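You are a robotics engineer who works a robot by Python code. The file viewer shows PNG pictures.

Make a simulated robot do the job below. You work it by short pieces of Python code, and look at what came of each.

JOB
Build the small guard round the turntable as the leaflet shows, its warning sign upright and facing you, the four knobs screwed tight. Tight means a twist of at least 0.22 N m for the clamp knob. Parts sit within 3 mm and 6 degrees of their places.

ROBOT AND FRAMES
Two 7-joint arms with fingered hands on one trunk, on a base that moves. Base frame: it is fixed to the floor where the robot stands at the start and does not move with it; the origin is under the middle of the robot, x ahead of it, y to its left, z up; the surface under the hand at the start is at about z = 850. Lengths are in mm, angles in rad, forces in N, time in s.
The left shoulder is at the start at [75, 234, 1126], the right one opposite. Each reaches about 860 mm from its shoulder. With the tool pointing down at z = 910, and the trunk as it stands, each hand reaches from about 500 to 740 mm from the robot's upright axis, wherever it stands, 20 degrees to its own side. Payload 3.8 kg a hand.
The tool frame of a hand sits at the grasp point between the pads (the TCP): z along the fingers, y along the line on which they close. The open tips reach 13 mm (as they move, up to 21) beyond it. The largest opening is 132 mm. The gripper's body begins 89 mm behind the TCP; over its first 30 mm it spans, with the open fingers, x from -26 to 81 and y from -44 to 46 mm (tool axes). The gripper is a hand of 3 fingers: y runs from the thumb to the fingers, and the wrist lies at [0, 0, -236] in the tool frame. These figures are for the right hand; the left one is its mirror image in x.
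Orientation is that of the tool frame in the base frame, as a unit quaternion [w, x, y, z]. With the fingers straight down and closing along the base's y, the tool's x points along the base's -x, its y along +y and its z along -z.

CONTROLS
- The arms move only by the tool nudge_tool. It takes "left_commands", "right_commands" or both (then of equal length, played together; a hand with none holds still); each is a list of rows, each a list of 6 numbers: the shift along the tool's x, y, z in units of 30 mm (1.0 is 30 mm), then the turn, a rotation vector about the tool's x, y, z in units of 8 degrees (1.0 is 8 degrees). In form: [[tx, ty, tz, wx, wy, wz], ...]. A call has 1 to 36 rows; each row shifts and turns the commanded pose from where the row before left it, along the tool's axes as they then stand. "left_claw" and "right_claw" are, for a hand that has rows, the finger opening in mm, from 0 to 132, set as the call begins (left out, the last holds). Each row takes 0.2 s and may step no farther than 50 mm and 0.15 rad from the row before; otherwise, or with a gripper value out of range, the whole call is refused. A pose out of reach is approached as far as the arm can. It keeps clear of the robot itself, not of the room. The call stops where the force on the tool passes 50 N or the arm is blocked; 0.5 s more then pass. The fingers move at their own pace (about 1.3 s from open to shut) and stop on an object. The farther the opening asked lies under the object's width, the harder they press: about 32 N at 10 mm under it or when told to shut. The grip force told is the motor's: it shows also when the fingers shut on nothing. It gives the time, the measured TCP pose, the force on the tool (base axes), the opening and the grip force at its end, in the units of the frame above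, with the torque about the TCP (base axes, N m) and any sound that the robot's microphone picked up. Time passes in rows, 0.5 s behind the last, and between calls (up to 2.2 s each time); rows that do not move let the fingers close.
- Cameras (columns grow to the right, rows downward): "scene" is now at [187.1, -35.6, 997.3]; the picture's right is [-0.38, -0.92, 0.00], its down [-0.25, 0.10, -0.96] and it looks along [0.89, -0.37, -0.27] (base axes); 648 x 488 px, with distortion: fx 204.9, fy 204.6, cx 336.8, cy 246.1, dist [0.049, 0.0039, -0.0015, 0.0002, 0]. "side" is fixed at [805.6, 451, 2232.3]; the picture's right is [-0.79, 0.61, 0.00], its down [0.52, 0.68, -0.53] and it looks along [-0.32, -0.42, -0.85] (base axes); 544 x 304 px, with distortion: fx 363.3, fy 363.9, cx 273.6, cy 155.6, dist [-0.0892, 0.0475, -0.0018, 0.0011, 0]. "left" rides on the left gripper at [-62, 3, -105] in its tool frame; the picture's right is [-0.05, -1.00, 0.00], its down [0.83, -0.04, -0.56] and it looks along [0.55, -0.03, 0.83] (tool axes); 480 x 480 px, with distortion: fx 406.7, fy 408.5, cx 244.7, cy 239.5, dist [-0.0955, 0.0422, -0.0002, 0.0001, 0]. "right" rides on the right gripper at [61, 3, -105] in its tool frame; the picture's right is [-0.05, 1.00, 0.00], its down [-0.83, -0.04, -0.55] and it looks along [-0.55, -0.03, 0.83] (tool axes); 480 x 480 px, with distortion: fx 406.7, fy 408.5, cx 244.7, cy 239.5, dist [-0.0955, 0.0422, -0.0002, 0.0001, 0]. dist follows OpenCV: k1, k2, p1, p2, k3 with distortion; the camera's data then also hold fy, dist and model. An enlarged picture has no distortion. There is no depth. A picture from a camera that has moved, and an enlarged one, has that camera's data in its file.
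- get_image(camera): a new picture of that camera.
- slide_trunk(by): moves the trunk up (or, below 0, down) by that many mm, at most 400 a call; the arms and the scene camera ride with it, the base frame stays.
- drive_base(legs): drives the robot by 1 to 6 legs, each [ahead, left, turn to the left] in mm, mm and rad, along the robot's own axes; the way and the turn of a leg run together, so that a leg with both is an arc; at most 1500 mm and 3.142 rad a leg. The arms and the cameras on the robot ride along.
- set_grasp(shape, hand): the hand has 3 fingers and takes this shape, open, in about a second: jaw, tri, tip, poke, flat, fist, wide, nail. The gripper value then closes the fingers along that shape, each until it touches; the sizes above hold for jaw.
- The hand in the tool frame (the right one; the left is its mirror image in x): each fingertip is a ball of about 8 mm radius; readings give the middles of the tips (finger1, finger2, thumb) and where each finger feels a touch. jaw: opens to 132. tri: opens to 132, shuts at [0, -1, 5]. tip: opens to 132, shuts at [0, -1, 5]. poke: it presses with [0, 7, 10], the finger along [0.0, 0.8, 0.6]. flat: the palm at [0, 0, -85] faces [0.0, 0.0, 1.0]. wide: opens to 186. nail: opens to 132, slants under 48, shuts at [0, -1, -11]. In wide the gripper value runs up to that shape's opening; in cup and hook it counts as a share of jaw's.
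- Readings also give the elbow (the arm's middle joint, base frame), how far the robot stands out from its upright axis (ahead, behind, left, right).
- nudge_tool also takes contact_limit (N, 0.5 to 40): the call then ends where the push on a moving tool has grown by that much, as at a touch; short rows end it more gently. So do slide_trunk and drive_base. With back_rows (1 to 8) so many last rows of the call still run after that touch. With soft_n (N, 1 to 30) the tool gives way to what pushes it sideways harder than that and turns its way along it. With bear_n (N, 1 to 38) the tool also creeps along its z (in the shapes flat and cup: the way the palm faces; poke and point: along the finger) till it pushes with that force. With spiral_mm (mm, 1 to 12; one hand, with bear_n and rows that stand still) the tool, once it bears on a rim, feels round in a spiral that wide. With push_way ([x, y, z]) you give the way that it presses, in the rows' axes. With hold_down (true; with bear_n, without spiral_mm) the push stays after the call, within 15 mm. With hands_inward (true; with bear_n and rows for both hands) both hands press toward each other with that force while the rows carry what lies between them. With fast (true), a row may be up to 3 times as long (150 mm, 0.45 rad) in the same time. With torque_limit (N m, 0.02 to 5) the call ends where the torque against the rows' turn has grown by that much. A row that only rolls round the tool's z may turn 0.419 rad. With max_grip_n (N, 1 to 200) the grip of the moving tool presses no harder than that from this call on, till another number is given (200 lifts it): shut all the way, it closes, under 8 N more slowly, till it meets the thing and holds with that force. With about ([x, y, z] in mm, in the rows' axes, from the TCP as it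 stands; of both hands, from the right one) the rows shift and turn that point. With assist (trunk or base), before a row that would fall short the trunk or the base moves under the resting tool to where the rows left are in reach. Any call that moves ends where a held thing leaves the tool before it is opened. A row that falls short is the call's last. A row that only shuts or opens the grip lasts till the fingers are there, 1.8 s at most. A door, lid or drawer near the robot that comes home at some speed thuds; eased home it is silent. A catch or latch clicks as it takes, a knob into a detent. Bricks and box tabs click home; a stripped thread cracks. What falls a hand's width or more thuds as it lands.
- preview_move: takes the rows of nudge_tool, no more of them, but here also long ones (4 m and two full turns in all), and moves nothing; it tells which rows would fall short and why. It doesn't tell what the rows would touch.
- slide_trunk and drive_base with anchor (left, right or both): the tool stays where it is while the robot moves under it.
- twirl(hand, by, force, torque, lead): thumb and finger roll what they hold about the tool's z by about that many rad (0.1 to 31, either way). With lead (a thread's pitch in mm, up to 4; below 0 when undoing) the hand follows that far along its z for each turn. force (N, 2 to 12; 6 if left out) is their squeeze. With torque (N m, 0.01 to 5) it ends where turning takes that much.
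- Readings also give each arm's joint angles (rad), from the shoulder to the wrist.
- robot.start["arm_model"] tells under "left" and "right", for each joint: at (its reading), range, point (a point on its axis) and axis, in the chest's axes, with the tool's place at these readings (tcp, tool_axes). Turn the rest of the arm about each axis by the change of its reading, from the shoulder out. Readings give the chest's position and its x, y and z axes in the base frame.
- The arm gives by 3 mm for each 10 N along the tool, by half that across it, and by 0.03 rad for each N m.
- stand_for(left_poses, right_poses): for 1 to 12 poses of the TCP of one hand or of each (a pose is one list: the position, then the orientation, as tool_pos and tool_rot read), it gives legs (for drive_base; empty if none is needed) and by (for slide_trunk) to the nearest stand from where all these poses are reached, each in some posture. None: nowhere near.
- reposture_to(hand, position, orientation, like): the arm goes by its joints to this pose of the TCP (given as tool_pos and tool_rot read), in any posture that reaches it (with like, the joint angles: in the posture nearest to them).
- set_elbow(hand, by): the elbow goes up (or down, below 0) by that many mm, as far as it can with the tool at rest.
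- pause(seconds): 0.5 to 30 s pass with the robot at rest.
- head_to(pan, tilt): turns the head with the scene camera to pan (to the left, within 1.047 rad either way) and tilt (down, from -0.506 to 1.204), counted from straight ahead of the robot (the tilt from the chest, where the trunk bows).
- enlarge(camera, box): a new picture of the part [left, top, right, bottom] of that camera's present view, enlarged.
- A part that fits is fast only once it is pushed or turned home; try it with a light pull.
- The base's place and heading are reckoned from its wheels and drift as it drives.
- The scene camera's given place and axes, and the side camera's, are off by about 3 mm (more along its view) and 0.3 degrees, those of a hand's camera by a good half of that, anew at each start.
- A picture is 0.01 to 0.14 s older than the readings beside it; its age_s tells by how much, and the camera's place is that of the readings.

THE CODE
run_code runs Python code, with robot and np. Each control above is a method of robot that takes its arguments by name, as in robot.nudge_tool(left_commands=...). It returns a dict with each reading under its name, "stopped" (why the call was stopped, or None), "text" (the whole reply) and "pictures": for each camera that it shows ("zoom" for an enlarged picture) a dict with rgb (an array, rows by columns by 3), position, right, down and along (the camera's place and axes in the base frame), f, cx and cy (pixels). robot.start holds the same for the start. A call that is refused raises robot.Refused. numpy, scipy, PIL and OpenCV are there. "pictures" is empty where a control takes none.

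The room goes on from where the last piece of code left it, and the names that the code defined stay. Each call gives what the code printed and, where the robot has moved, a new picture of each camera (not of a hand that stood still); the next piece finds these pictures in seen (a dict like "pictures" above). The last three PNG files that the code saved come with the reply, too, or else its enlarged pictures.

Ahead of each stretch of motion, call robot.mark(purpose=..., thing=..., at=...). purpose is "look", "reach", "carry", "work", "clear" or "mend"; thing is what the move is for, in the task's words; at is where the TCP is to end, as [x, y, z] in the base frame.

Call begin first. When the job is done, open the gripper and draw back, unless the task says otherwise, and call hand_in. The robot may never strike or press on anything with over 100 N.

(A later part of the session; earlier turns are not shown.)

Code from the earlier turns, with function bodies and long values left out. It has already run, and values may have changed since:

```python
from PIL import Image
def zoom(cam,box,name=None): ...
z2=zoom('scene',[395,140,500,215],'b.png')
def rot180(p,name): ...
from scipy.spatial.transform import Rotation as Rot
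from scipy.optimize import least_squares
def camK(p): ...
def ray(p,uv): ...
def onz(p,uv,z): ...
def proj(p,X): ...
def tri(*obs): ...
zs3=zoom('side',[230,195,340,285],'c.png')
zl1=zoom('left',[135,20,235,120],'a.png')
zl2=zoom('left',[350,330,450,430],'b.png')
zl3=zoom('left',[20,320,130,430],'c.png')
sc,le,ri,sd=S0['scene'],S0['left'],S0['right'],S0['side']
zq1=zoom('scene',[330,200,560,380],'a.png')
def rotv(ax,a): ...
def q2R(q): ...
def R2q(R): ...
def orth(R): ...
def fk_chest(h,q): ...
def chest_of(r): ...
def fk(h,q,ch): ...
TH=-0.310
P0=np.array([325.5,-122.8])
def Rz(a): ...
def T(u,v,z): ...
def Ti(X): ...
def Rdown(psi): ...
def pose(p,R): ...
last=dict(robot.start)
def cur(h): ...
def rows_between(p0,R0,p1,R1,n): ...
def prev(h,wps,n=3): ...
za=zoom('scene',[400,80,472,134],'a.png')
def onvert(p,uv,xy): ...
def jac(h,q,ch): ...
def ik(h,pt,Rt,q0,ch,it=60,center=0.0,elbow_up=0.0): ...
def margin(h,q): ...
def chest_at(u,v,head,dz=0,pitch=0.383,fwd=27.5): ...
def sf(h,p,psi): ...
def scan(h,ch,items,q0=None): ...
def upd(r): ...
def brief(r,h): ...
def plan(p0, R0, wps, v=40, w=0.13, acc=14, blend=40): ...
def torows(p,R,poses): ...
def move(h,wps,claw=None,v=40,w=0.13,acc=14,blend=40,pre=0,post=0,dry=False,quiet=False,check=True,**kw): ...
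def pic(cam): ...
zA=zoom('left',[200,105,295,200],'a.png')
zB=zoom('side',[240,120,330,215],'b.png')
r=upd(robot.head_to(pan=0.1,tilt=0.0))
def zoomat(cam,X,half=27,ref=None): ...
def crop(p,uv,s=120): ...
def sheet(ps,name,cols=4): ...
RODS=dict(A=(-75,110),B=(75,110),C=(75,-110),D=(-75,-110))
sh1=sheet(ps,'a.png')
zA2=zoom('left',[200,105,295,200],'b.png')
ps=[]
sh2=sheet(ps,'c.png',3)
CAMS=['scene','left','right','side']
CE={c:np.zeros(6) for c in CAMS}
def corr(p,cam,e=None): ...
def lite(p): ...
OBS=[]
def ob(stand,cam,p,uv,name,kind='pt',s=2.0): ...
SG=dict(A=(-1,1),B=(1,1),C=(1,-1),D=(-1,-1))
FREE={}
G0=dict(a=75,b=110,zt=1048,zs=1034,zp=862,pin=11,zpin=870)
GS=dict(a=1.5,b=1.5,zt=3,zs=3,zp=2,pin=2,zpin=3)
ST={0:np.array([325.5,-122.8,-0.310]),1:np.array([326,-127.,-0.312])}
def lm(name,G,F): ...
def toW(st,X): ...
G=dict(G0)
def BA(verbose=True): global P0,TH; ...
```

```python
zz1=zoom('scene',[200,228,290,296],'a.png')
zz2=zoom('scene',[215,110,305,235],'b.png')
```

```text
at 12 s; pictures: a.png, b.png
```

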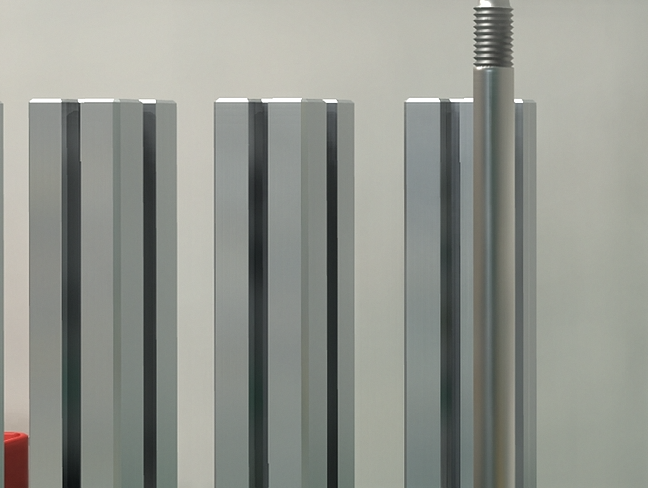

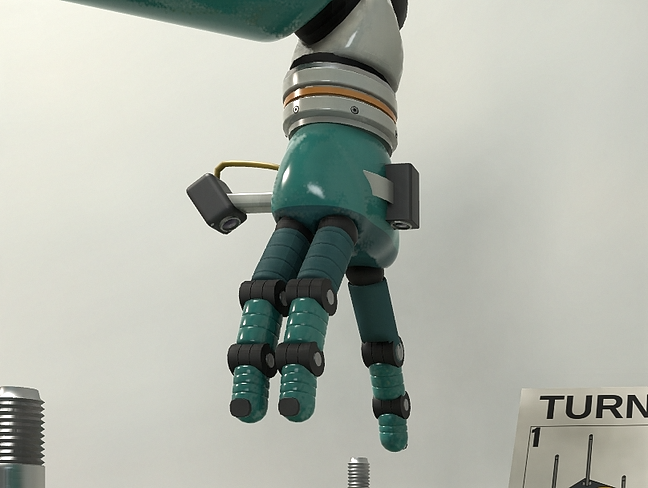

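```python
FIX={}
_lm=lm
def toT(st,X): return np.array([*(Rz(-st[2])[:2,:2]@(X[:2]-st[:2])),X[2]])
def toW(st,X):
    if len(X)==4: return X[:3]
    return np.array([*(st[:2]+Rz(st[2])[:2,:2]@X[:2]),X[2]])
def lm(name,G,F):
    if name in FIX: return np.r_[FIX[name],1]
    return _lm(name,G,F)
def tipsW(h):
    p,R=cur(h);return np.array(last[h+'_fingertips'])@R.T+p
tw=tipsW('left');print(proj(corr(zz2,'scene'),tw))
for i,uv in enumerate([(250,405),(297,405),(394,436)]):
    FIX[f'tipa{i}']=tw[i];ob(1,'scene',zz2,uv,f'tipa{i}',s=2.5)
FREE['P1']=np.array([218.5,181,1032.5]);FREE['P2']=np.array([218.5,241,1032.5]);FREE['P3']=np.array([218.5,301,1032.5])
ob(1,'scene',zz1,(470.5,99),'P1');ob(1,'scene',zz1,(284.5,99),'P2');ob(1,'scene',zz1,(103,99),'P3')
ob(0,'side',zs3,(141,107),'P2');ob(0,'side',zs3,(159,161),'P3')
BA()
c2=corr(zA2,'left')
print([Ti(onz(c2,uv,FREE['P1'][2]-1)).round(2) for uv in [(58,32),(404,50),(56,383),(369,396),(39,50),(38,365),(419,70),(386,382)]])
print(Ti(cur('left')[0]),Rot.from_matrix(Rdown(TH+np.pi/2).T@cur('left')[1]).as_rotvec())
```

```text
[[251.33 402.86]
 [299.19 403.17]
 [394.87 435.48]]
{'a': 74.6, 'b': 109.5, 'zt': 1050.4, 'zs': 1036.3, 'zp': 863.3, 'pin': 11.8, 'zpin': 869.3}
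scene [-0.32 -0.75 -4.45] [-1.6   2.96 -0.04] +- [0.8  0.7  0.62]
left [-0.4   1.01  1.91] [-2.3   0.78  2.84] +- [0.56 0.53 0.68]
right [-0.47  0.09  0.88] [-0.22 -0.85 -0.11] +- [0.97 0.9  1.69]
side [ 0.19  0.01 -0.14] [ 0.1   0.57 -0.91] +- [1.88 1.88 3.28]
stand 0 [ 324.01 -122.04] -0.314 +- [0.54 0.55] 0.0021
stand 1 [ 322.46 -124.59] -0.3214 +- [0.49 0.6 ] 0.0019
P1 [ 219.3   179.41 1032.56] +- [0.58 0.57 0.86]
P2 [ 219.58  239.06 1032.74] +- [2.2  1.43 0.9 ]
P3 [ 219.73  299.   1032.82] +- [2.05 1.58 0.92]
big residuals [(1, 'left', 'C.base', array([-0.12, -1.05])), (0, 'left', 'D.base', array([-0.97, -0.1 ]))]
[array([ 205.75,  194.1 , 1031.56]), array([ 232.76,  194.08, 1031.56]), array([ 205.75,  164.06, 1031.56]), array([ 232.76,  164.18, 1031.56]), array([ 204.28,  192.63, 1031.56]), array([ 204.2 ,  165.68, 1031.56]), array([ 234.1 ,  192.57, 1031.56]), array([ 234.1 ,  165.58, 1031.56])]
[ 221.71  181.32 1087.4 ] [ 0.  0. -0.]
at 12 s; pictures: none, as the robot has not moved
```

```python
Rg=Rdown(TH+np.pi/2)
def fl(x): return [float(a) for a in x]
robot.mark(purpose='reach',thing='first post',at=fl(T(219.2,179.2,990)))
r=move('left',[(T(219.2,179.2,1060),Rg,15),(T(219.2,179.2,990),Rg)],claw=52,v=22,acc=8)
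zg=zoom('left',[150,150,340,340],'a.png')
```

```text
t=13.7 stop=None pos=[586.8, -22.4, 988.1] T=[218.5 180.5 988.1] F=[-0.6, 0.8, -0.7] M=[0.0, -0.03, 0.03] w=47.8 g=0.0
   q=[2.014, 0.951, -1.374, 1.154, -1.382, 1.651, 0.654] elbowT=[ -37.  337. 1193.] tips=[[-11.8, 27.4, 4.2], [12.2, 27.6, 4.2], [0.1, -33.7, 3.7]] chest=[-38.2, -31.4, 1116.2]
   left joints allow a turn about the tool's z of: [3.665, -2.269]
at 14 s; pictures: scene, left, side, a.png
```

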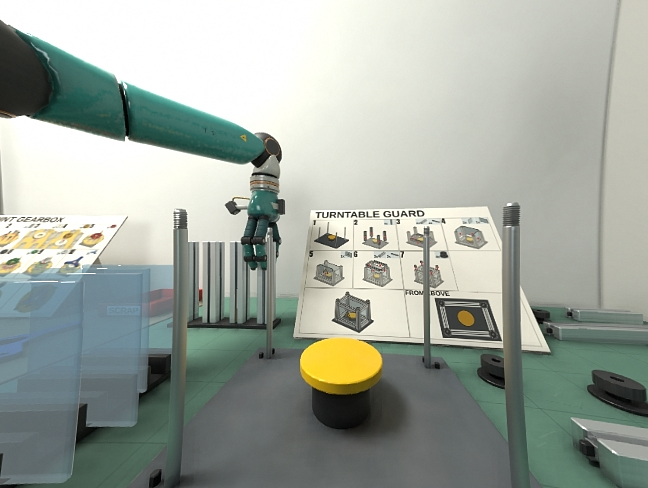

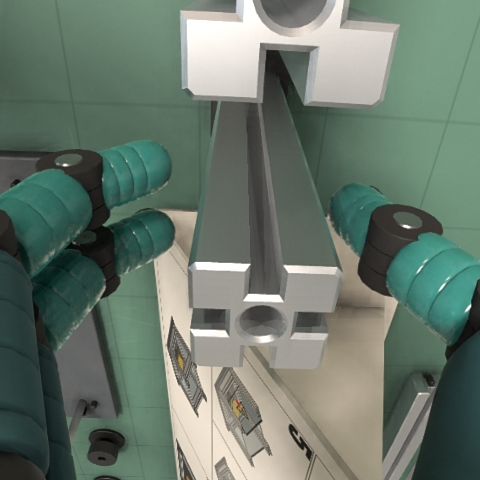

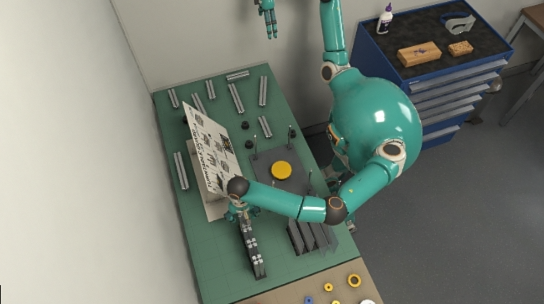

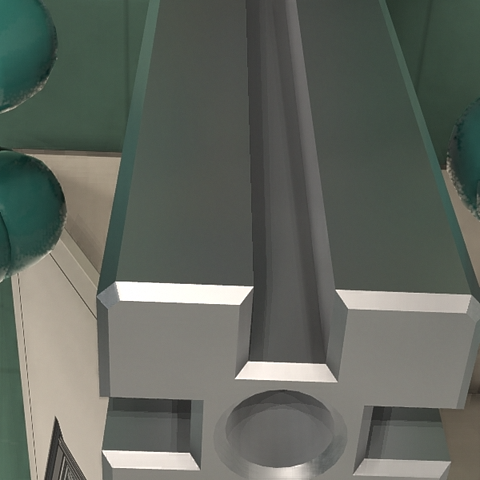

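```python
zg2=zoom('left',[180,230,360,410],'a.png')
zg3=zoom('left',[100,120,260,280],'b.png')
print(proj(corr(zg2,'left'),T(*FREE['P1'])),proj(corr(zg3,'left'),tipsW('left')))
```

```text
[[200.21 247.34]] [[172.56 139.21]
 [186.67 344.96]
 [769.73 274.05]]
at 14 s; pictures: a.png, b.png
```

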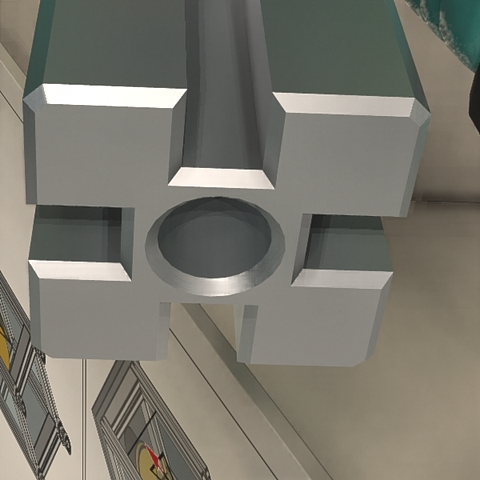

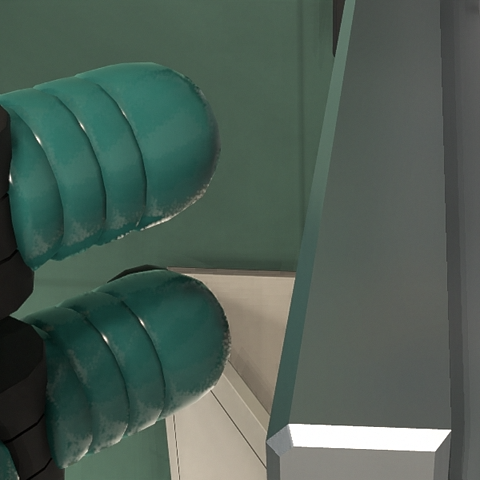

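```python
o=robot.get_image(camera='left');print(o['text'])
ob(1,'left',zg2,(215.5,246.5),'P1')
BA()
```

```text
taken
{'a': 74.7, 'b': 109.6, 'zt': 1050.3, 'zs': 1036.2, 'zp': 863.1, 'pin': 11.8, 'zpin': 869.1}
scene [ 0.03 -0.66 -4.26] [-1.47  2.44 -0.01] +- [0.81 0.69 0.62]
left [-0.45  1.06  2.01] [-2.11  1.94  2.77] +- [0.57 0.53 0.66]
right [-0.59  0.09  1.08] [-0.25 -1.04 -0.15] +- [0.98 0.9  1.71]
side [ 0.2   0.02 -0.34] [ 0.17  0.5  -1.25] +- [1.88 1.88 3.28]
stand 0 [ 323.92 -122.32] -0.313 +- [0.54 0.55] 0.0021
stand 1 [ 322.76 -124.89] -0.3209 +- [0.49 0.61] 0.0018
P1 [ 219.71  179.51 1032.56] +- [0.61 0.57 0.77]
P2 [ 219.78  239.23 1032.73] +- [2.21 1.44 0.9 ]
P3 [ 219.92  299.21 1032.81] +- [2.06 1.59 0.91]
big residuals [(1, 'left', 'C.base', array([-0.14, -0.91])), (0, 'left', 'D.base', array([-0.97, -0.15])), (0, 'side', 'C.tip', array([-0.9 , -0.44]))]
at 14 s; pictures: none, as the robot has not moved
```

```python
def intool(h,X): p,R=cur(h);return R.T@(np.array(X)-p)
X=onz(corr(zg2,'left'),(215.5,246.5),1032.5);d=intool('left',X);print(d,Ti(X))
Rg=Rdown(TH+np.pi/2)
r=upd(robot.nudge_tool(left_commands=[[float(d[0]/30),float(d[1]/30),0,0,0,0],[0]*6,[0]*6,[0]*6],left_claw=0,max_grip_n=25));brief(r,'left')
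zg4=zoom('left',[180,230,360,410],'a.png')
```

```text
[  1.1   -2.19 -44.39] [ 220.29  179.56 1032.5 ]
t=15.6 stop=None pos=[587.4, -24.0, 990.1] T=[219.3 179.2 990.1] F=[0.1, 0.7, -0.4] M=[0.04, 0.1, 0.0] w=20.4 g=17.9
   q=[2.019, 0.939, -1.374, 1.131, -1.382, 1.656, 0.644] elbowT=[ -33.  336. 1194.] tips=[[-11.1, 17.4, 4.5], [11.6, 17.2, 5.6], [0.2, -16.0, 2.8]] chest=[-38.1, -31.3, 1116.1]
   left_touch: [[-11.6, 12.3, 4.6], [12.0, 12.5, 5.2], [0.1, -16.1, 3.0]]
   left joints allow a turn about the tool's z of: [3.665, -2.443]
at 16 s; pictures: scene, left, side, a.png
```

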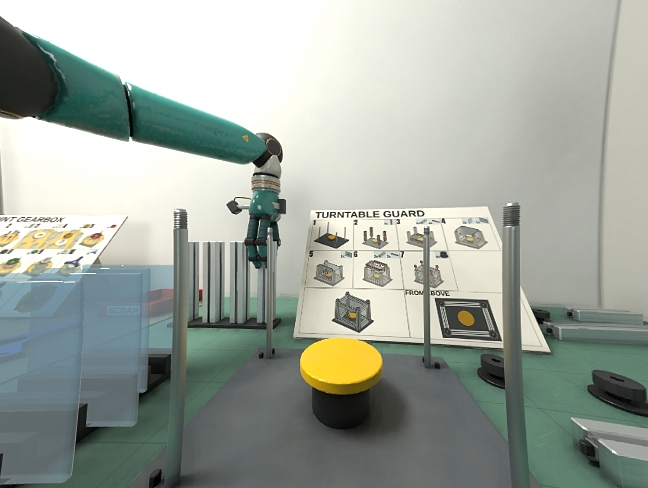

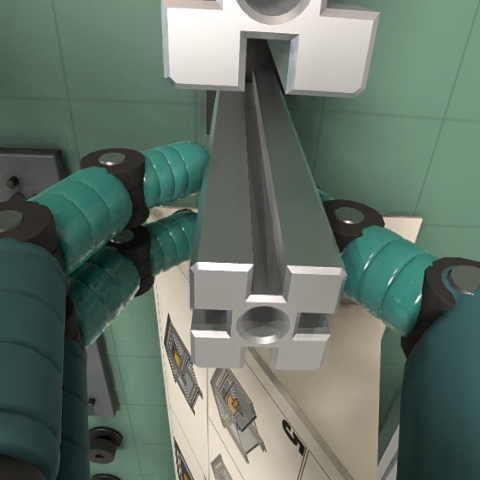

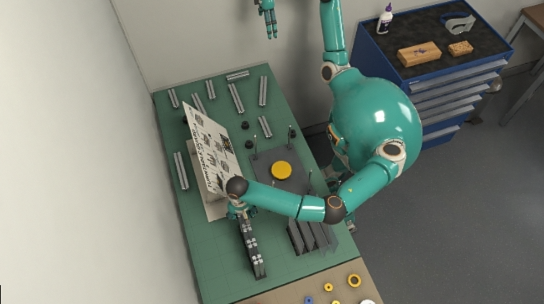

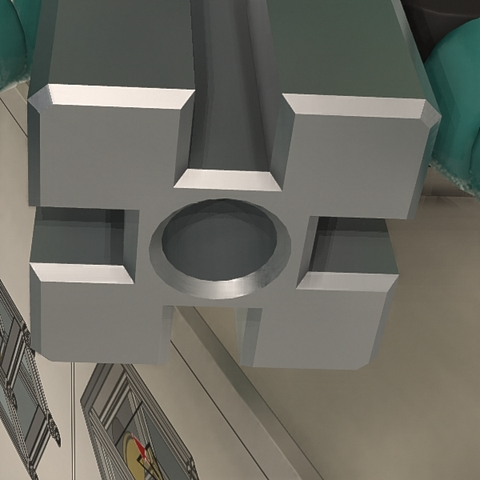

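```python
zoom('scene',[225,215,305,280],'a.png')
zoom('left',[130,110,400,380],'b.png')
zoom('side',[215,180,265,230],'c.png')
```

```text
at 16 s; pictures: a.png, b.png, c.png
```

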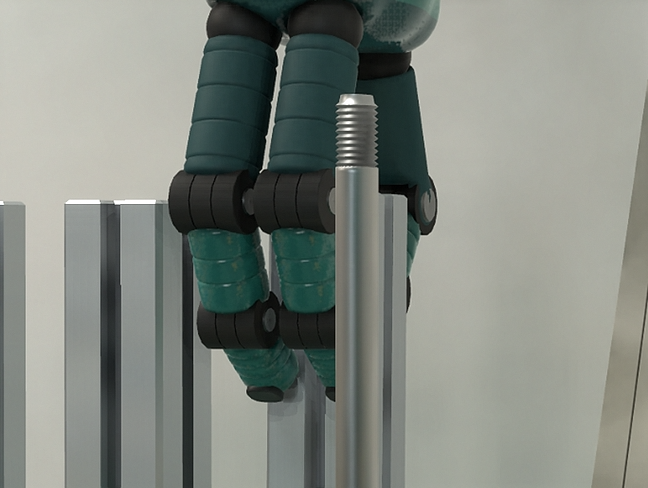

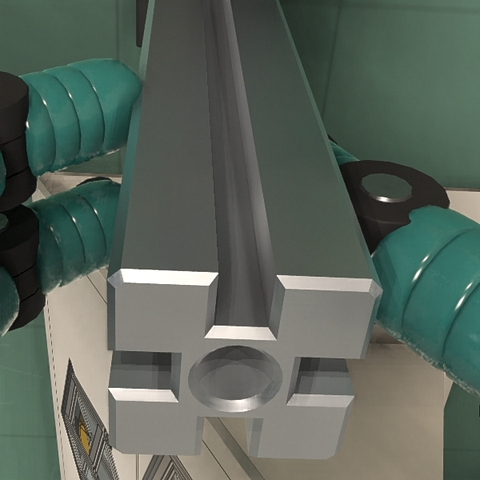

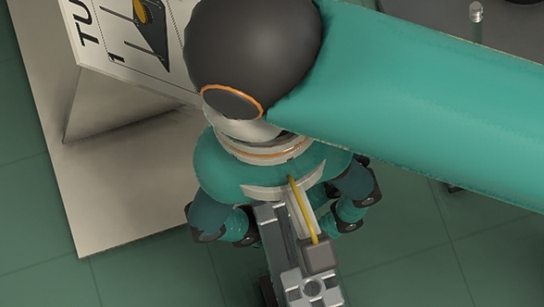

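```python
robot.mark(purpose='carry',thing='first post',at=fl(T(74.7,-109.6,995)))
p,R=cur('left')
r=move('left',[(p+[0,0,45],R)],v=10,acc=5,contact_limit=12)
zoom('scene',[215,200,325,345],'a.png')
zg5=zoom('left',[180,230,360,410],'b.png')
```

```text
t=18.5 stop=None pos=[587.4, -24.9, 1033.9] T=[ 219.6  178.4 1033.9] F=[-0.3, 0.2, -1.2] M=[-0.04, -0.02, -0.03] w=20.4 g=25.2
   q=[2.091, 0.922, -1.356, 1.058, -1.367, 1.738, 0.616] elbowT=[ -37.  323. 1212.] tips=[[-11.7, 15.8, 4.1], [12.0, 16.7, 3.8], [0.2, -16.0, 2.8]] chest=[-38.1, -31.4, 1116.1]
   left_touch: [[-11.2, 11.2, 4.1], [11.9, 11.5, 3.7], [0.3, -16.1, 3.9]]
   left joints allow a turn about the tool's z of: [3.491, -2.443]
at 18 s; pictures: scene, left, side, a.png, b.png
```

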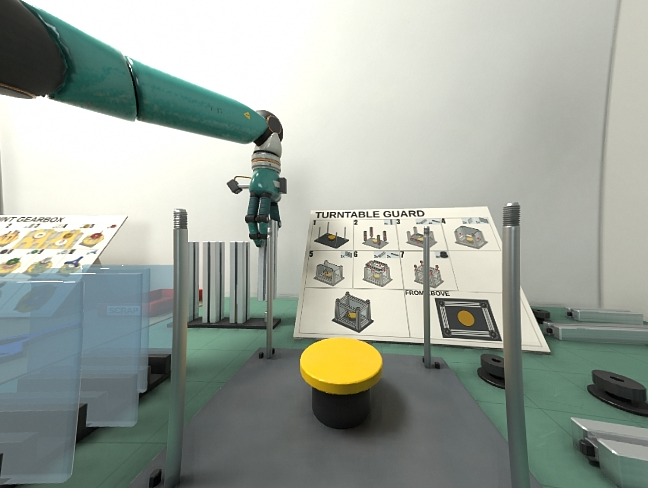

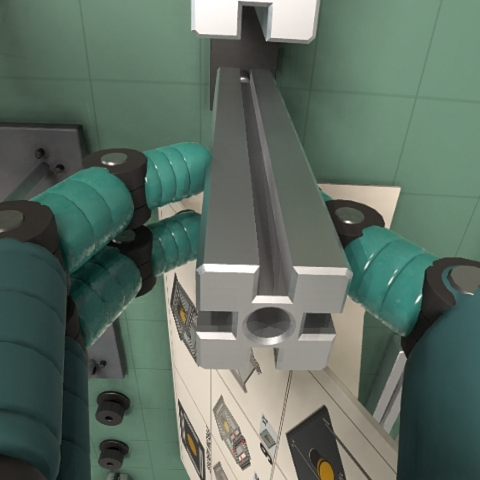

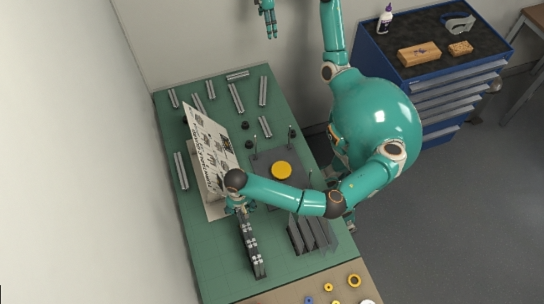

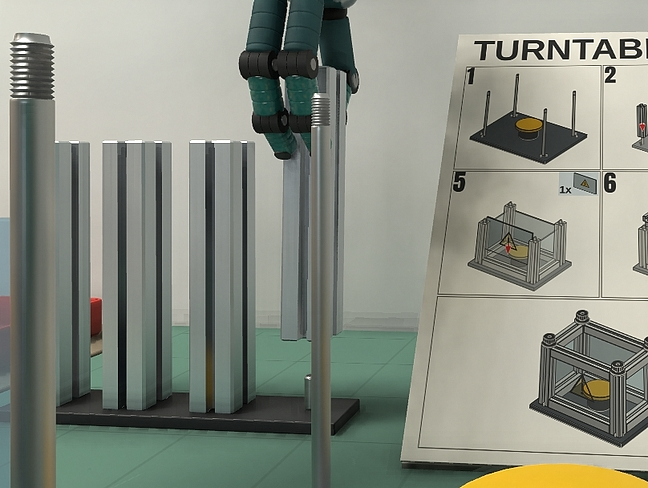

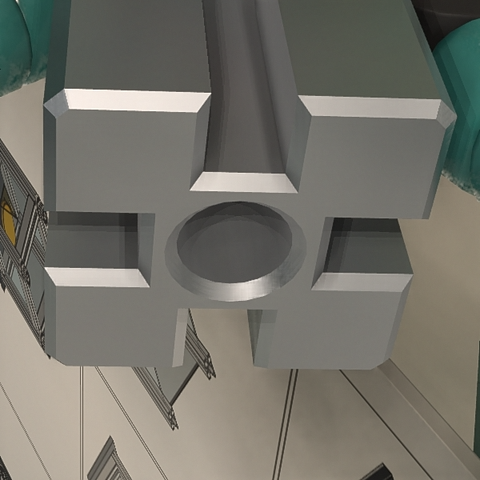

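```python
zg6=zoom('left',[205,35,285,115],'a.png')
zg7=zoom('scene',[238,270,310,324],'b.png')
```

```text
at 18 s; pictures: a.png, b.png
```

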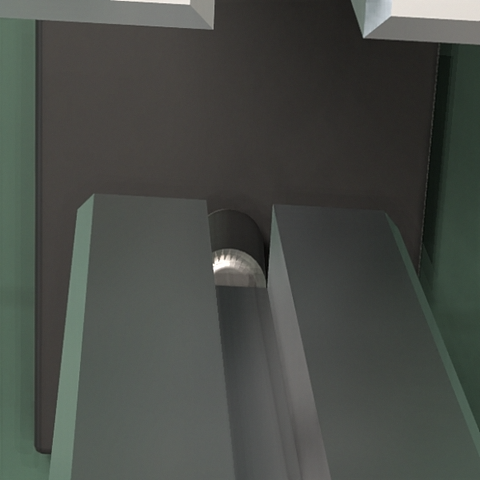

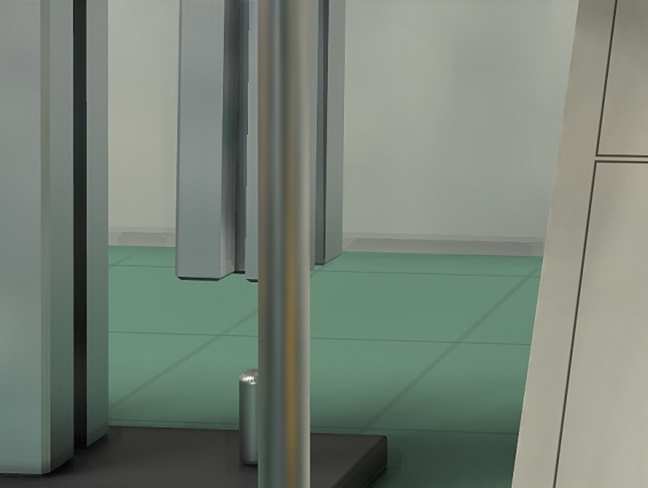

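```python
def fitpart(h,obs,t0,r0=(0,0,0),prior=(5,5,5,0.1,0.1,0.1),extra=None,show=True):
    # obs: (cam,pic,uv,model point or fn(extra)) ; pose of the part in the tool frame
    p,R=cur(h);cs=[corr(o[1],o[0]) for o in obs]
    x0=np.r_[t0,r0,extra[0] if extra else []]
    def res(x,det=False):
        Rp=Rot.from_rotvec(x[3:6]).as_matrix();out=[]
        for o,c in zip(obs,cs):
            M=o[3](x[6:]) if callable(o[3]) else o[3]
            X=R@(Rp@np.array(M,float)+x[:3])+p;cc,v=ray(c,o[2]);K,d,Rc,_=camK(c)
            Y=Rc@(X-cc);vc=Rc@v;e=Y[:2]-vc[:2]/vc[2]*Y[2]
            out+=list(e if det else e/(0.15 if o[0]==h else 0.7))
        if det: return np.array(out).reshape(-1,2)
        out+=list((x[:6]-x0[:6])/np.array(prior))
        if extra: out+=list((x[6:]-x0[6:])/np.array(extra[1]))
        return np.array(out)
    o=least_squares(res,x0,x_scale='jac')
    if show: print('t',o.x[:3],'rot(mrad)',o.x[3:6]*1000,'extra',o.x[6:],'res',res(o.x,True).round(1).tolist())
    return o.x[:3],Rot.from_rotvec(o.x[3:6]).as_matrix(),o.x[6:]
bot=lambda x,y:(lambda e:(x,y,e[0]-1))
obs=[('left',zg5,(63,89),(-15,13.6,1)),('left',zg5,(442,98),(-15,-13.6,1)),('left',zg5,(211,92),(-15,3.15,1)),('left',zg5,(298,95),(-15,-3.15,1)),
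('left',zg5,(235,251),(0,0,0)),('left',zg5,(191,190),(-6.5,4.15,0)),('left',zg5,(299,193),(-6.5,-4.15,0)),
('left',zg6,(93,194),bot(-15,13.6)),('left',zg6,(385,211),bot(-15,-13.6)),('left',zg6,(207,199),bot(-15,3.15)),('left',zg6,(273,204),bot(-15,-3.15)),
('scene',zg7,(177,277),bot(-13.6,15)),('scene',zg7,(222,278),bot(-3.15,15)),('scene',zg7,(343,260),bot(15,-13.6))]
tp,Rp,ex=fitpart('left',obs,(0,-2.5,-42),extra=([174.5],[3]))
print('bottom in tool',tp+Rp@[0,0,ex[0]])
tp2,Rp2,ex2=fitpart('left',obs[:-3],(0,-2.5,-42),extra=([174.5],[0.5]))
print('bottom in tool',tp2+Rp2@[0,0,ex2[0]])
```

```text
t [  1.56  -4.36 -45.49] rot(mrad) [-31.06 -10.92   6.43] extra [174.05] res [[0.0, -0.0], [-0.0, 0.0], [-0.0, 0.0], [0.0, -0.0], [0.1, 0.1], [-0.1, -0.0], [-0.0, -0.1], [0.0, -0.0], [0.0, -0.0], [-0.1, 0.1], [0.1, 0.0], [-0.5, 0.7], [-1.0, 0.8], [-0.7, -1.0]]
bottom in tool [ -0.36   1.04 128.47]
t [  1.54  -4.35 -45.51] rot(mrad) [-31.01 -10.41   7.47] extra [174.5] res [[0.0, -0.0], [-0.0, 0.1], [-0.0, 0.0], [0.0, -0.0], [0.1, 0.1], [-0.1, -0.0], [-0.0, -0.1], [0.0, -0.0], [0.0, -0.1], [-0.1, 0.1], [0.1, -0.0]]
bottom in tool [ -0.3    1.06 128.89]
at 18 s; pictures: none, as the robot has not moved
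```

```python
HELD={}
HELD['left']=(tp+Rp@[0,0,174.1],Rp)   # post bottom centre and axes in tool
def toolfor(h,Xw,Rw):
    t,Rp=HELD[h];R=Rw@Rp.T;return np.array(Xw)-R@t,R
def partnow(h):
    p,R=cur(h);t,Rp=HELD[h];return p+R@t,R@Rp
def showpart(h,Rw):
    X,R=partnow(h);print('part T',Ti(X).round(2),'rot err mrad (table axes)',(Rz(-TH)@Rot.from_matrix(R@Rw.T).as_rotvec()*1000).round(1))
Rg=Rdown(TH+np.pi/2)
a,b=G['a'],G['b']
robot.mark(purpose='carry',thing='first post',at=fl(toolfor('left',T(a,-b,863),Rg)[0]))
r=move('left',[(*toolfor('left',T(200,172,1000),Rg),50),(*toolfor('left',T(130,0,1075),Rg),60),(*toolfor('left',T(a,-b,1066),Rg),10),toolfor('left',T(a,-b,1057),Rg)],acc=10,post=1)
showpart('left',Rg)
zi1=zoomat('scene',T(a,-b,1052),half=27,ref=pic('scene'));Image.fromarray(zi1['rgb']).save('a.png')
zi2=zoom('left',[205,35,285,115],'b.png')
```

```text
t=22.0 stop=None pos=[355.2, -249.1, 1187.9] T=[  70.  -107.6 1187.9] F=[-0.2, 0.5, -1.4] M=[-0.03, 0.02, 0.0] w=20.4 g=24.8
   q=[2.567, 0.435, -1.386, 0.951, -1.049, 1.85, 1.155] elbowT=[ -73.  142. 1321.] tips=[[-11.7, 15.8, 4.1], [12.0, 16.7, 3.8], [0.2, -16.0, 2.8]] chest=[-37.5, -31.0, 1115.8]
   left_touch: [[-10.6, 10.3, 3.9], [12.0, 10.9, 4.4], [0.5, -15.9, 4.0]]
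   left joints allow a turn about the tool's z of: [4.189, -1.92]
part T [  72.6  -108.33 1059.41] rot err mrad (table axes) [ 2.7  2.5 -3.7]
at 22 s; pictures: scene, left, side, a.png, b.png
```

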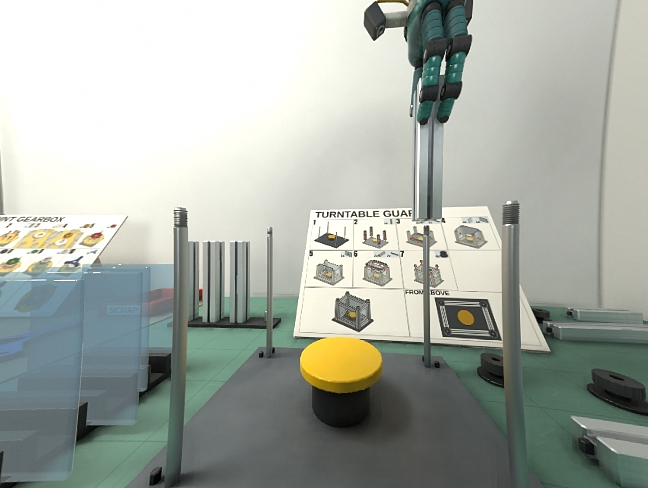

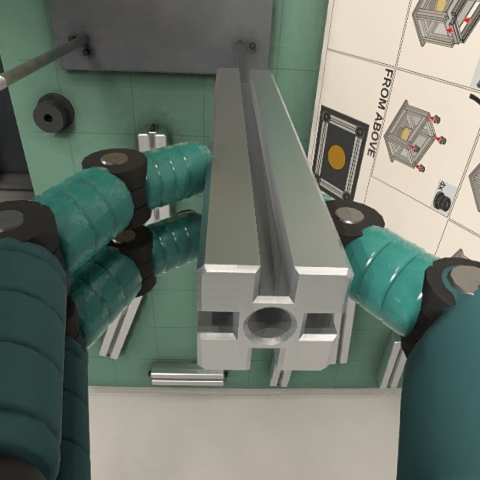

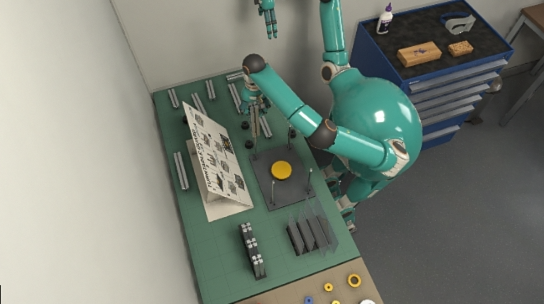

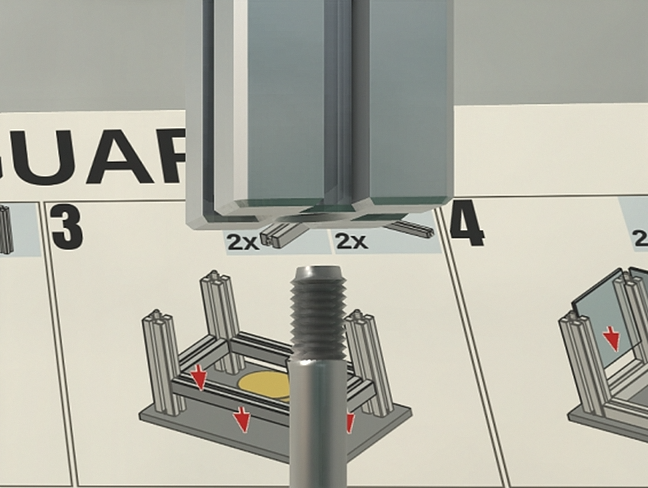

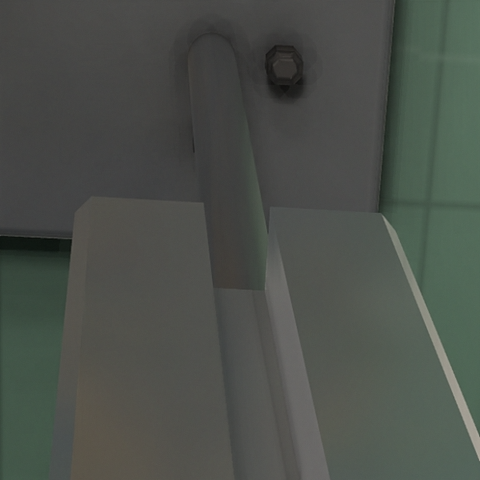

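```python
def refit_post(h,zb,pts,zt=None,tpts=None):
    obs=[(h,zb,uv,(x,y,173.1)) for uv,(x,y) in zip(pts,[(-15,13.6),(-15,3.15),(-15,-3.15),(-15,-13.6)])]
    if zt is not None:
        obs+=[(h,zt,uv,m) for uv,m in zip(tpts,[(-15,13.6,1),(-15,3.15,1),(-15,-3.15,1),(-15,-13.6,1),(0,0,0)])]
        tp,Rp,_=fitpart(h,obs,(0,-2.5,-43))
    else:
        t,Rp=HELD[h];tp,Rp,_=fitpart(h,obs,t-Rp@[0,0,174.1],Rot.from_matrix(Rp).as_rotvec(),prior=(0.15,0.15,0.15,0.02,0.02,0.003))
    HELD[h]=(tp+Rp@[0,0,174.1],Rp);print('bottom in tool',HELD[h][0])
def nrm(p,cam,uv):
    c,v=ray(corr(p,cam),uv);n=np.array([v[1],-v[0]]);n/=np.linalg.norm(n);return c,v,n
def rod_offset(h,zs,post_uv,rod_uv,zh,rodh_uv):
    X,_=partnow(h)
    c,v,n1=nrm(zs,'scene',rod_uv);Xr=onvert(corr(zs,'scene'),rod_uv,X);Xp=onvert(corr(zs,'scene'),post_uv,X)
    d1=n1@(Xr-Xp)[:2]
    c,v,n2=nrm(zh,h,rodh_uv);d2=n2@(c-X)[:2]
    d=np.linalg.solve(np.array([n1,n2]),[d1,d2]);print('gap',round(Xp[2]-Xr[2],1),'d1',round(d1,2),'d2',round(d2,2),'shift T',(Rz(-TH)[:2,:2]@d).round(2),'rod T',Ti(X+np.r_[d,0]))
    return np.r_[d,0]
refit_post('left',zi2,[(90,196),(204,202),(269,207),(383,213)])
d=rod_offset('left',zi1,(320.5,218),(319,267),zi2,(238,250))
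d=rod_offset('left',zi1,(320.5,218),(319,267),zi2,(212,57))
print(Ti(onz(corr(zi2,'left'),(212,57),863)),Ti(onz(corr(zi2,'left'),(285,69),869)))
```

```text
t [  1.56  -4.36 -45.47] rot(mrad) [-30.08 -12.9    7.16] extra [] res [[-0.1, 0.0], [-0.1, 0.1], [0.2, -0.1], [0.1, -0.0]]
bottom in tool [ -0.71   0.87 128.53]
gap 7.3 d1 -0.2 d2 -2.41 shift T [ 2.57 -0.63] rod T [  75.33 -108.61 1059.39]
gap 7.3 d1 -0.2 d2 -2.14 shift T [ 2.28 -0.53] rod T [  75.04 -108.52 1059.39]
[  75.25 -109.66  863.  ] [  87.12 -109.99  869.  ]
at 22 s; pictures: none, as the robot has not moved
```

```python
X,Rw=partnow('left');d=Rz(TH)@np.array([2.4,-0.6,0])
r=move('left',[(*toolfor('left',X+d+[0,0,-2],Rg),1),toolfor('left',X+d+[0,0,-40],Rg)],v=5,acc=2.5,contact_limit=5)
showpart('left',Rg)
zoom('scene',[385,170,475,270],'a.png')
```

```text
t=24.3 stop=None pos=[358.9, -249.9, 1146.9] T=[  73.7 -107.2 1146.9] F=[-0.6, -0.5, -1.3] M=[0.01, 0.03, 0.0] w=20.5 g=25.1
   q=[2.501, 0.471, -1.4, 1.086, -1.072, 1.758, 1.215] elbowT=[ -58.  154. 1306.] tips=[[-11.7, 15.8, 4.1], [12.7, 15.8, 3.8], [0.2, -16.0, 2.8]] chest=[-37.4, -30.9, 1115.8]
   left_touch: [[-11.0, 10.6, 3.5], [12.2, 11.0, 3.5], [-0.1, -16.6, 3.0]]
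   left joints allow a turn about the tool's z of: [4.189, -2.094]
part T [  76.44 -108.14 1018.39] rot err mrad (table axes) [ 0.2  2.2 -0.1]
at 24 s; pictures: scene, left, side, a.png
```

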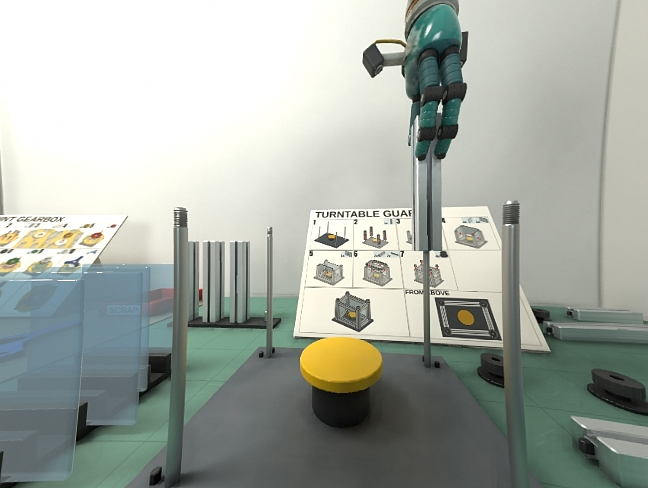

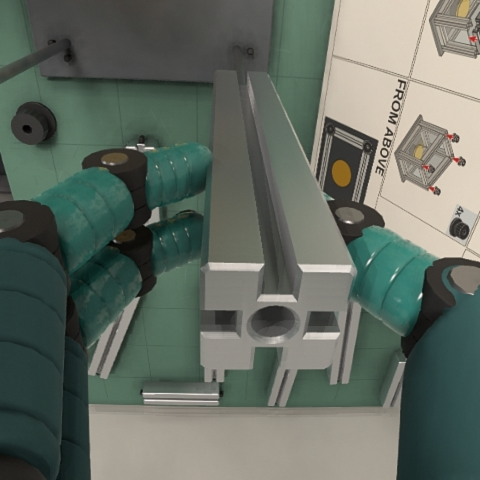

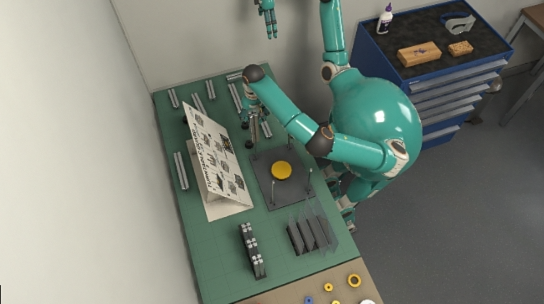

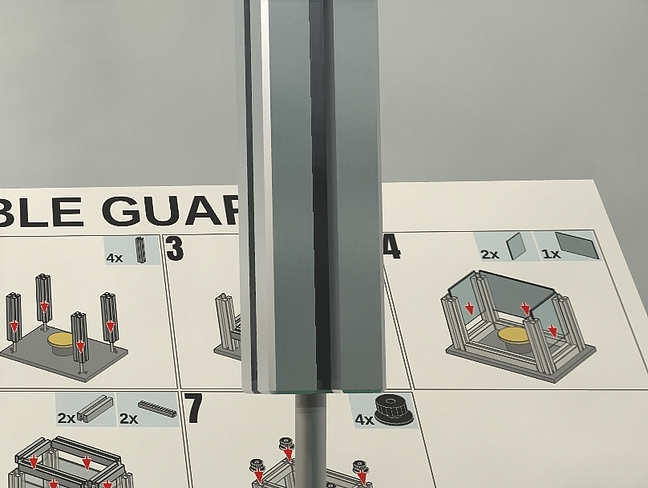

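```python
r=move('left',[(*toolfor('left',T(75.3,-108.9,990),Rg),10),toolfor('left',T(75.2,-109.3,859),Rg)],v=10,acc=5,contact_limit=6)
showpart('left',Rg)
zoom('scene',[385,320,475,390],'a.png')
zoom('scene',[385,200,475,290],'b.png')
```

```text
t=31.4 stop=stopped in row 17 (left hand): the force on the tool changed by as much as was asked; the commanded pose now lies on the row's line, as far along as the tool got pos=[357.1, -253.2, 991.3] T=[  73.1 -110.9  991.3] F=[-1.6, -1.0, -0.1] M=[0.01, -0.03, 0.01] w=21.0 g=25.0
   q=[2.292, 0.494, -1.515, 1.395, -1.208, 1.459, 1.363] elbowT=[ -26.  178. 1245.] tips=[[-12.5, 17.3, 4.5], [12.2, 16.9, 4.2], [0.0, -16.4, 2.5]] chest=[-37.2, -30.4, 1116.3]
   left_touch: [[-10.7, 11.9, 4.2], [11.6, 11.9, 4.2], [-0.3, -16.0, 4.0]]
   left joints allow a turn about the tool's z of: [4.363, -2.269]
   stopped in row 17 (left hand): the force on the tool changed by as much as was asked; the commanded pose now lies on the row's line, as far along as the tool got
part T [  76.13 -111.78  862.8 ] rot err mrad (table axes) [ 0.6 -0.5  2.8]
at 31 s; pictures: scene, left, side, a.png, b.png
```

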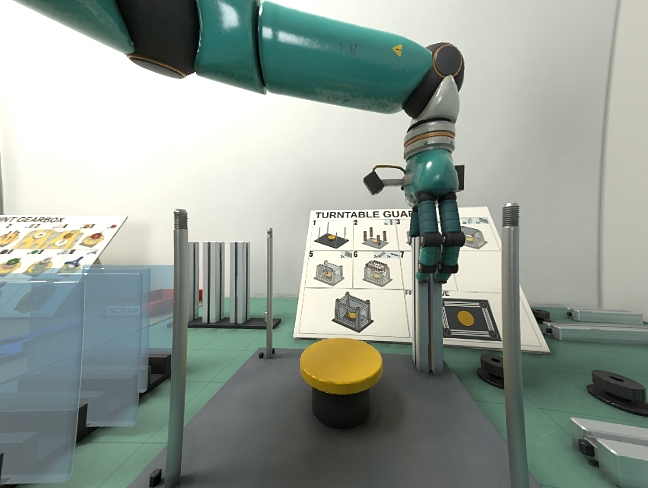

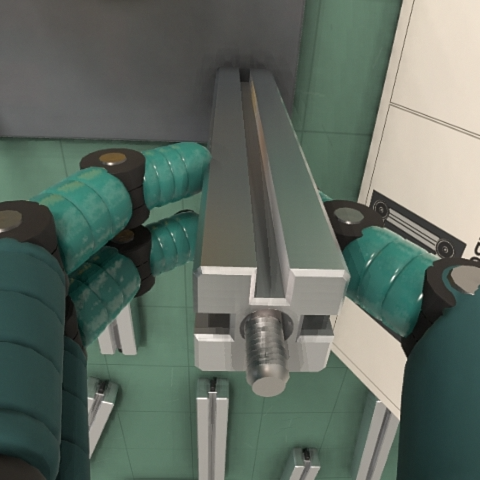

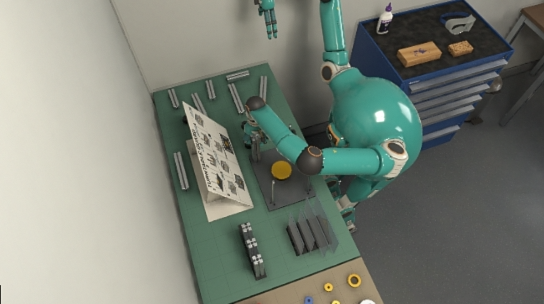

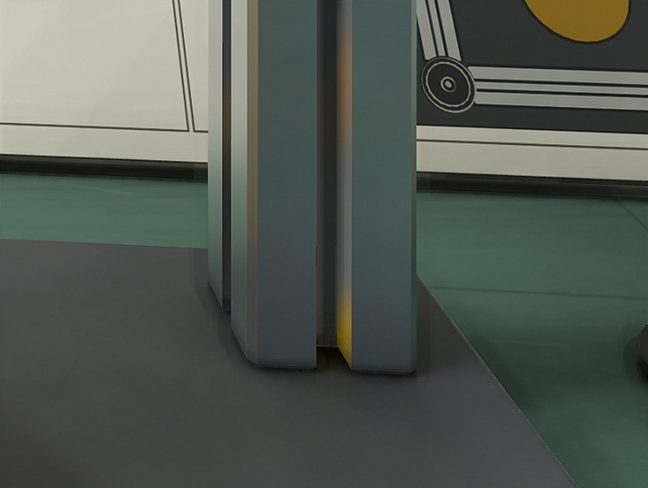

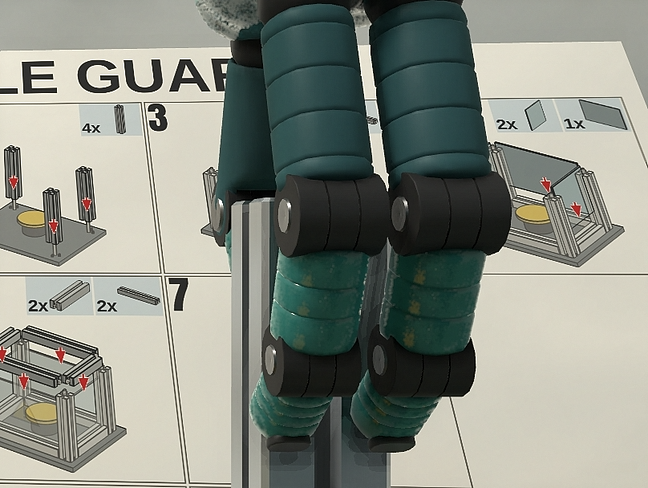

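```python
zc1=zoom('left',[180,230,360,410],'b.png')
Rg=Rdown(TH+np.pi/2)
p,R=cur('left')
robot.mark(purpose='reach',thing='second post',at=fl(T(216.7,239.4,990)))
r=move('left',[(p+[0,0,95],Rg,25),(T(216.7,239.4,1085),Rg,25),(T(216.7,239.4,990),Rg)],claw=56,pre=1,post=1,acc=11)
zg2=zoom('left',[180,230,360,410],'a.png')
```

```text
t=37.0 stop=None pos=[604.2, 35.1, 988.7] T=[216.6 240.6 988.7] F=[-0.3, -0.5, -0.1] M=[-0.01, -0.04, 0.0] w=56.2 g=0.1
   q=[2.077, 1.07, -1.522, 1.162, -1.297, 1.599, 0.532] elbowT=[ -54.  367. 1209.] tips=[[-11.0, 35.8, 5.7], [12.9, 36.3, 4.9], [0.6, -38.0, 4.8]] chest=[-37.0, -31.0, 1114.3]
   left joints allow a turn about the tool's z of: [3.491, -2.443]
at 37 s; pictures: scene, left, side, b.png, a.png
```

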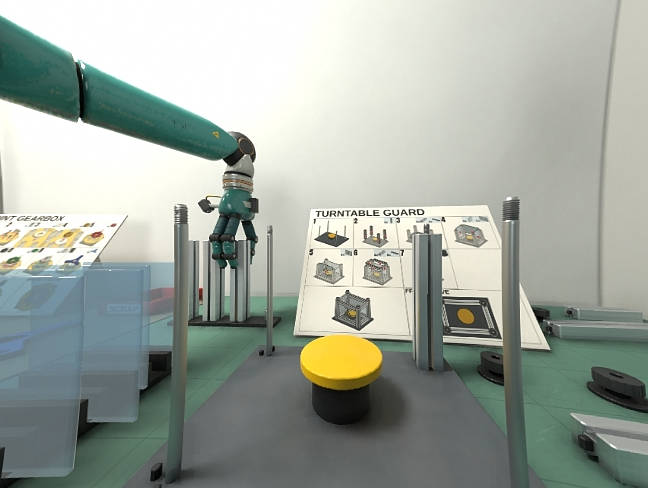

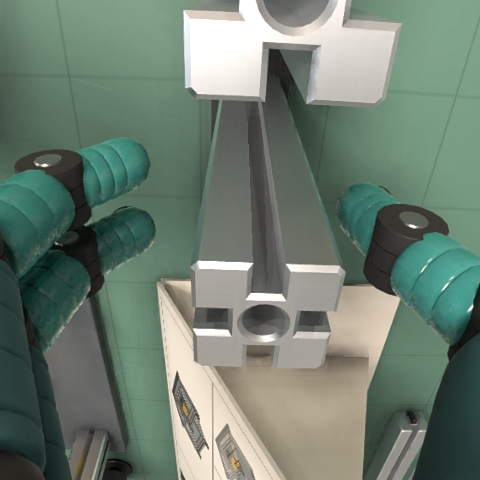

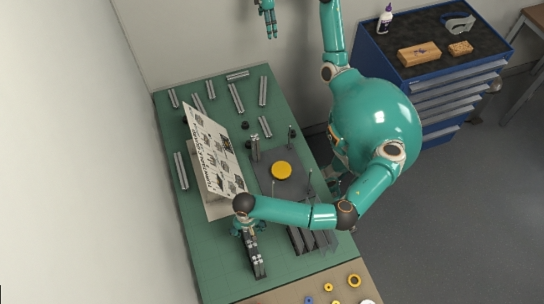

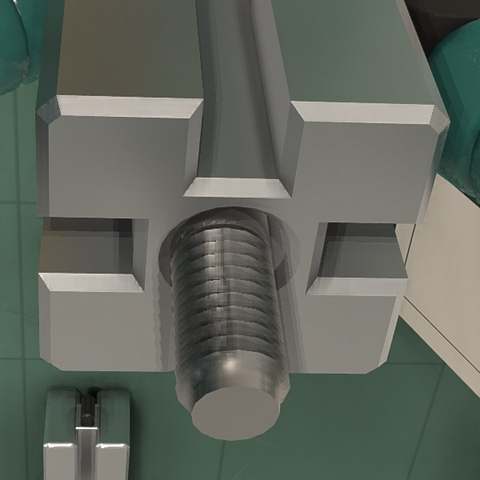

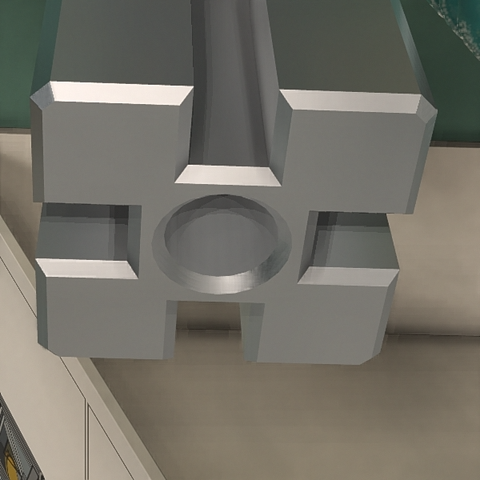

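```python
ob(1,'left',zc1,(236,414),'C.tip');ob(1,'left',zg2,(222,244),'P2')
ob(1,'left',zi2,(212,57),'C.base',s=4);ob(1,'left',zi2,(285,69),'C.pu')
HELD['left']=(np.array([0.5,-1,129.5]),Rot.from_rotvec([-0.012,-0.005,0]).as_matrix())
p,R=cur('left')
robot.mark(purpose='carry',thing='second post',at=fl(toolfor('left',T(a,b,863),Rg)[0]))
r=move('left',[(p+[0,0,75],R,35),(*toolfor('left',T(150,180,1066),Rg),50),(*toolfor('left',T(a,b,1070),Rg),8),toolfor('left',T(a,b,1060),Rg)],claw=0,pre=4,post=1,acc=9)
def postpics(tgt):
    global zt_,zb_,zs_
    zt_=zoom('left',[180,230,360,410],'a.png');zb_=zoom('left',[205,35,285,115],'b.png')
    zs_=zoomat('scene',T(*tgt,1054),half=27 if tgt[0]>0 else 40,ref=pic('scene'));Image.fromarray(zs_['rgb']).save('c.png')
postpics((a,b))
```

```text
t=41.9 stop=None pos=[426.9, -42.8, 1191.9] T=[  72.9  110.8 1191.9] F=[-0.2, 0.4, -1.1] M=[0.01, 0.01, 0.01] w=20.7 g=25.3
   q=[2.564, 1.058, -1.55, 1.454, -0.962, 1.82, 0.984] elbowT=[-106.  335. 1336.] tips=[[-11.5, 15.2, 4.1], [11.5, 15.9, 4.0], [-0.5, -16.8, 3.2]] chest=[-39.0, -30.2, 1119.3]
   left_touch: [[-12.3, 10.5, 4.2], [11.8, 9.2, 5.1], [0.6, -16.4, 3.5]]
   left joints allow a turn about the tool's z of: [4.014, -2.269]
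at 42 s; pictures: scene, left, side, a.png, b.png, c.png
```

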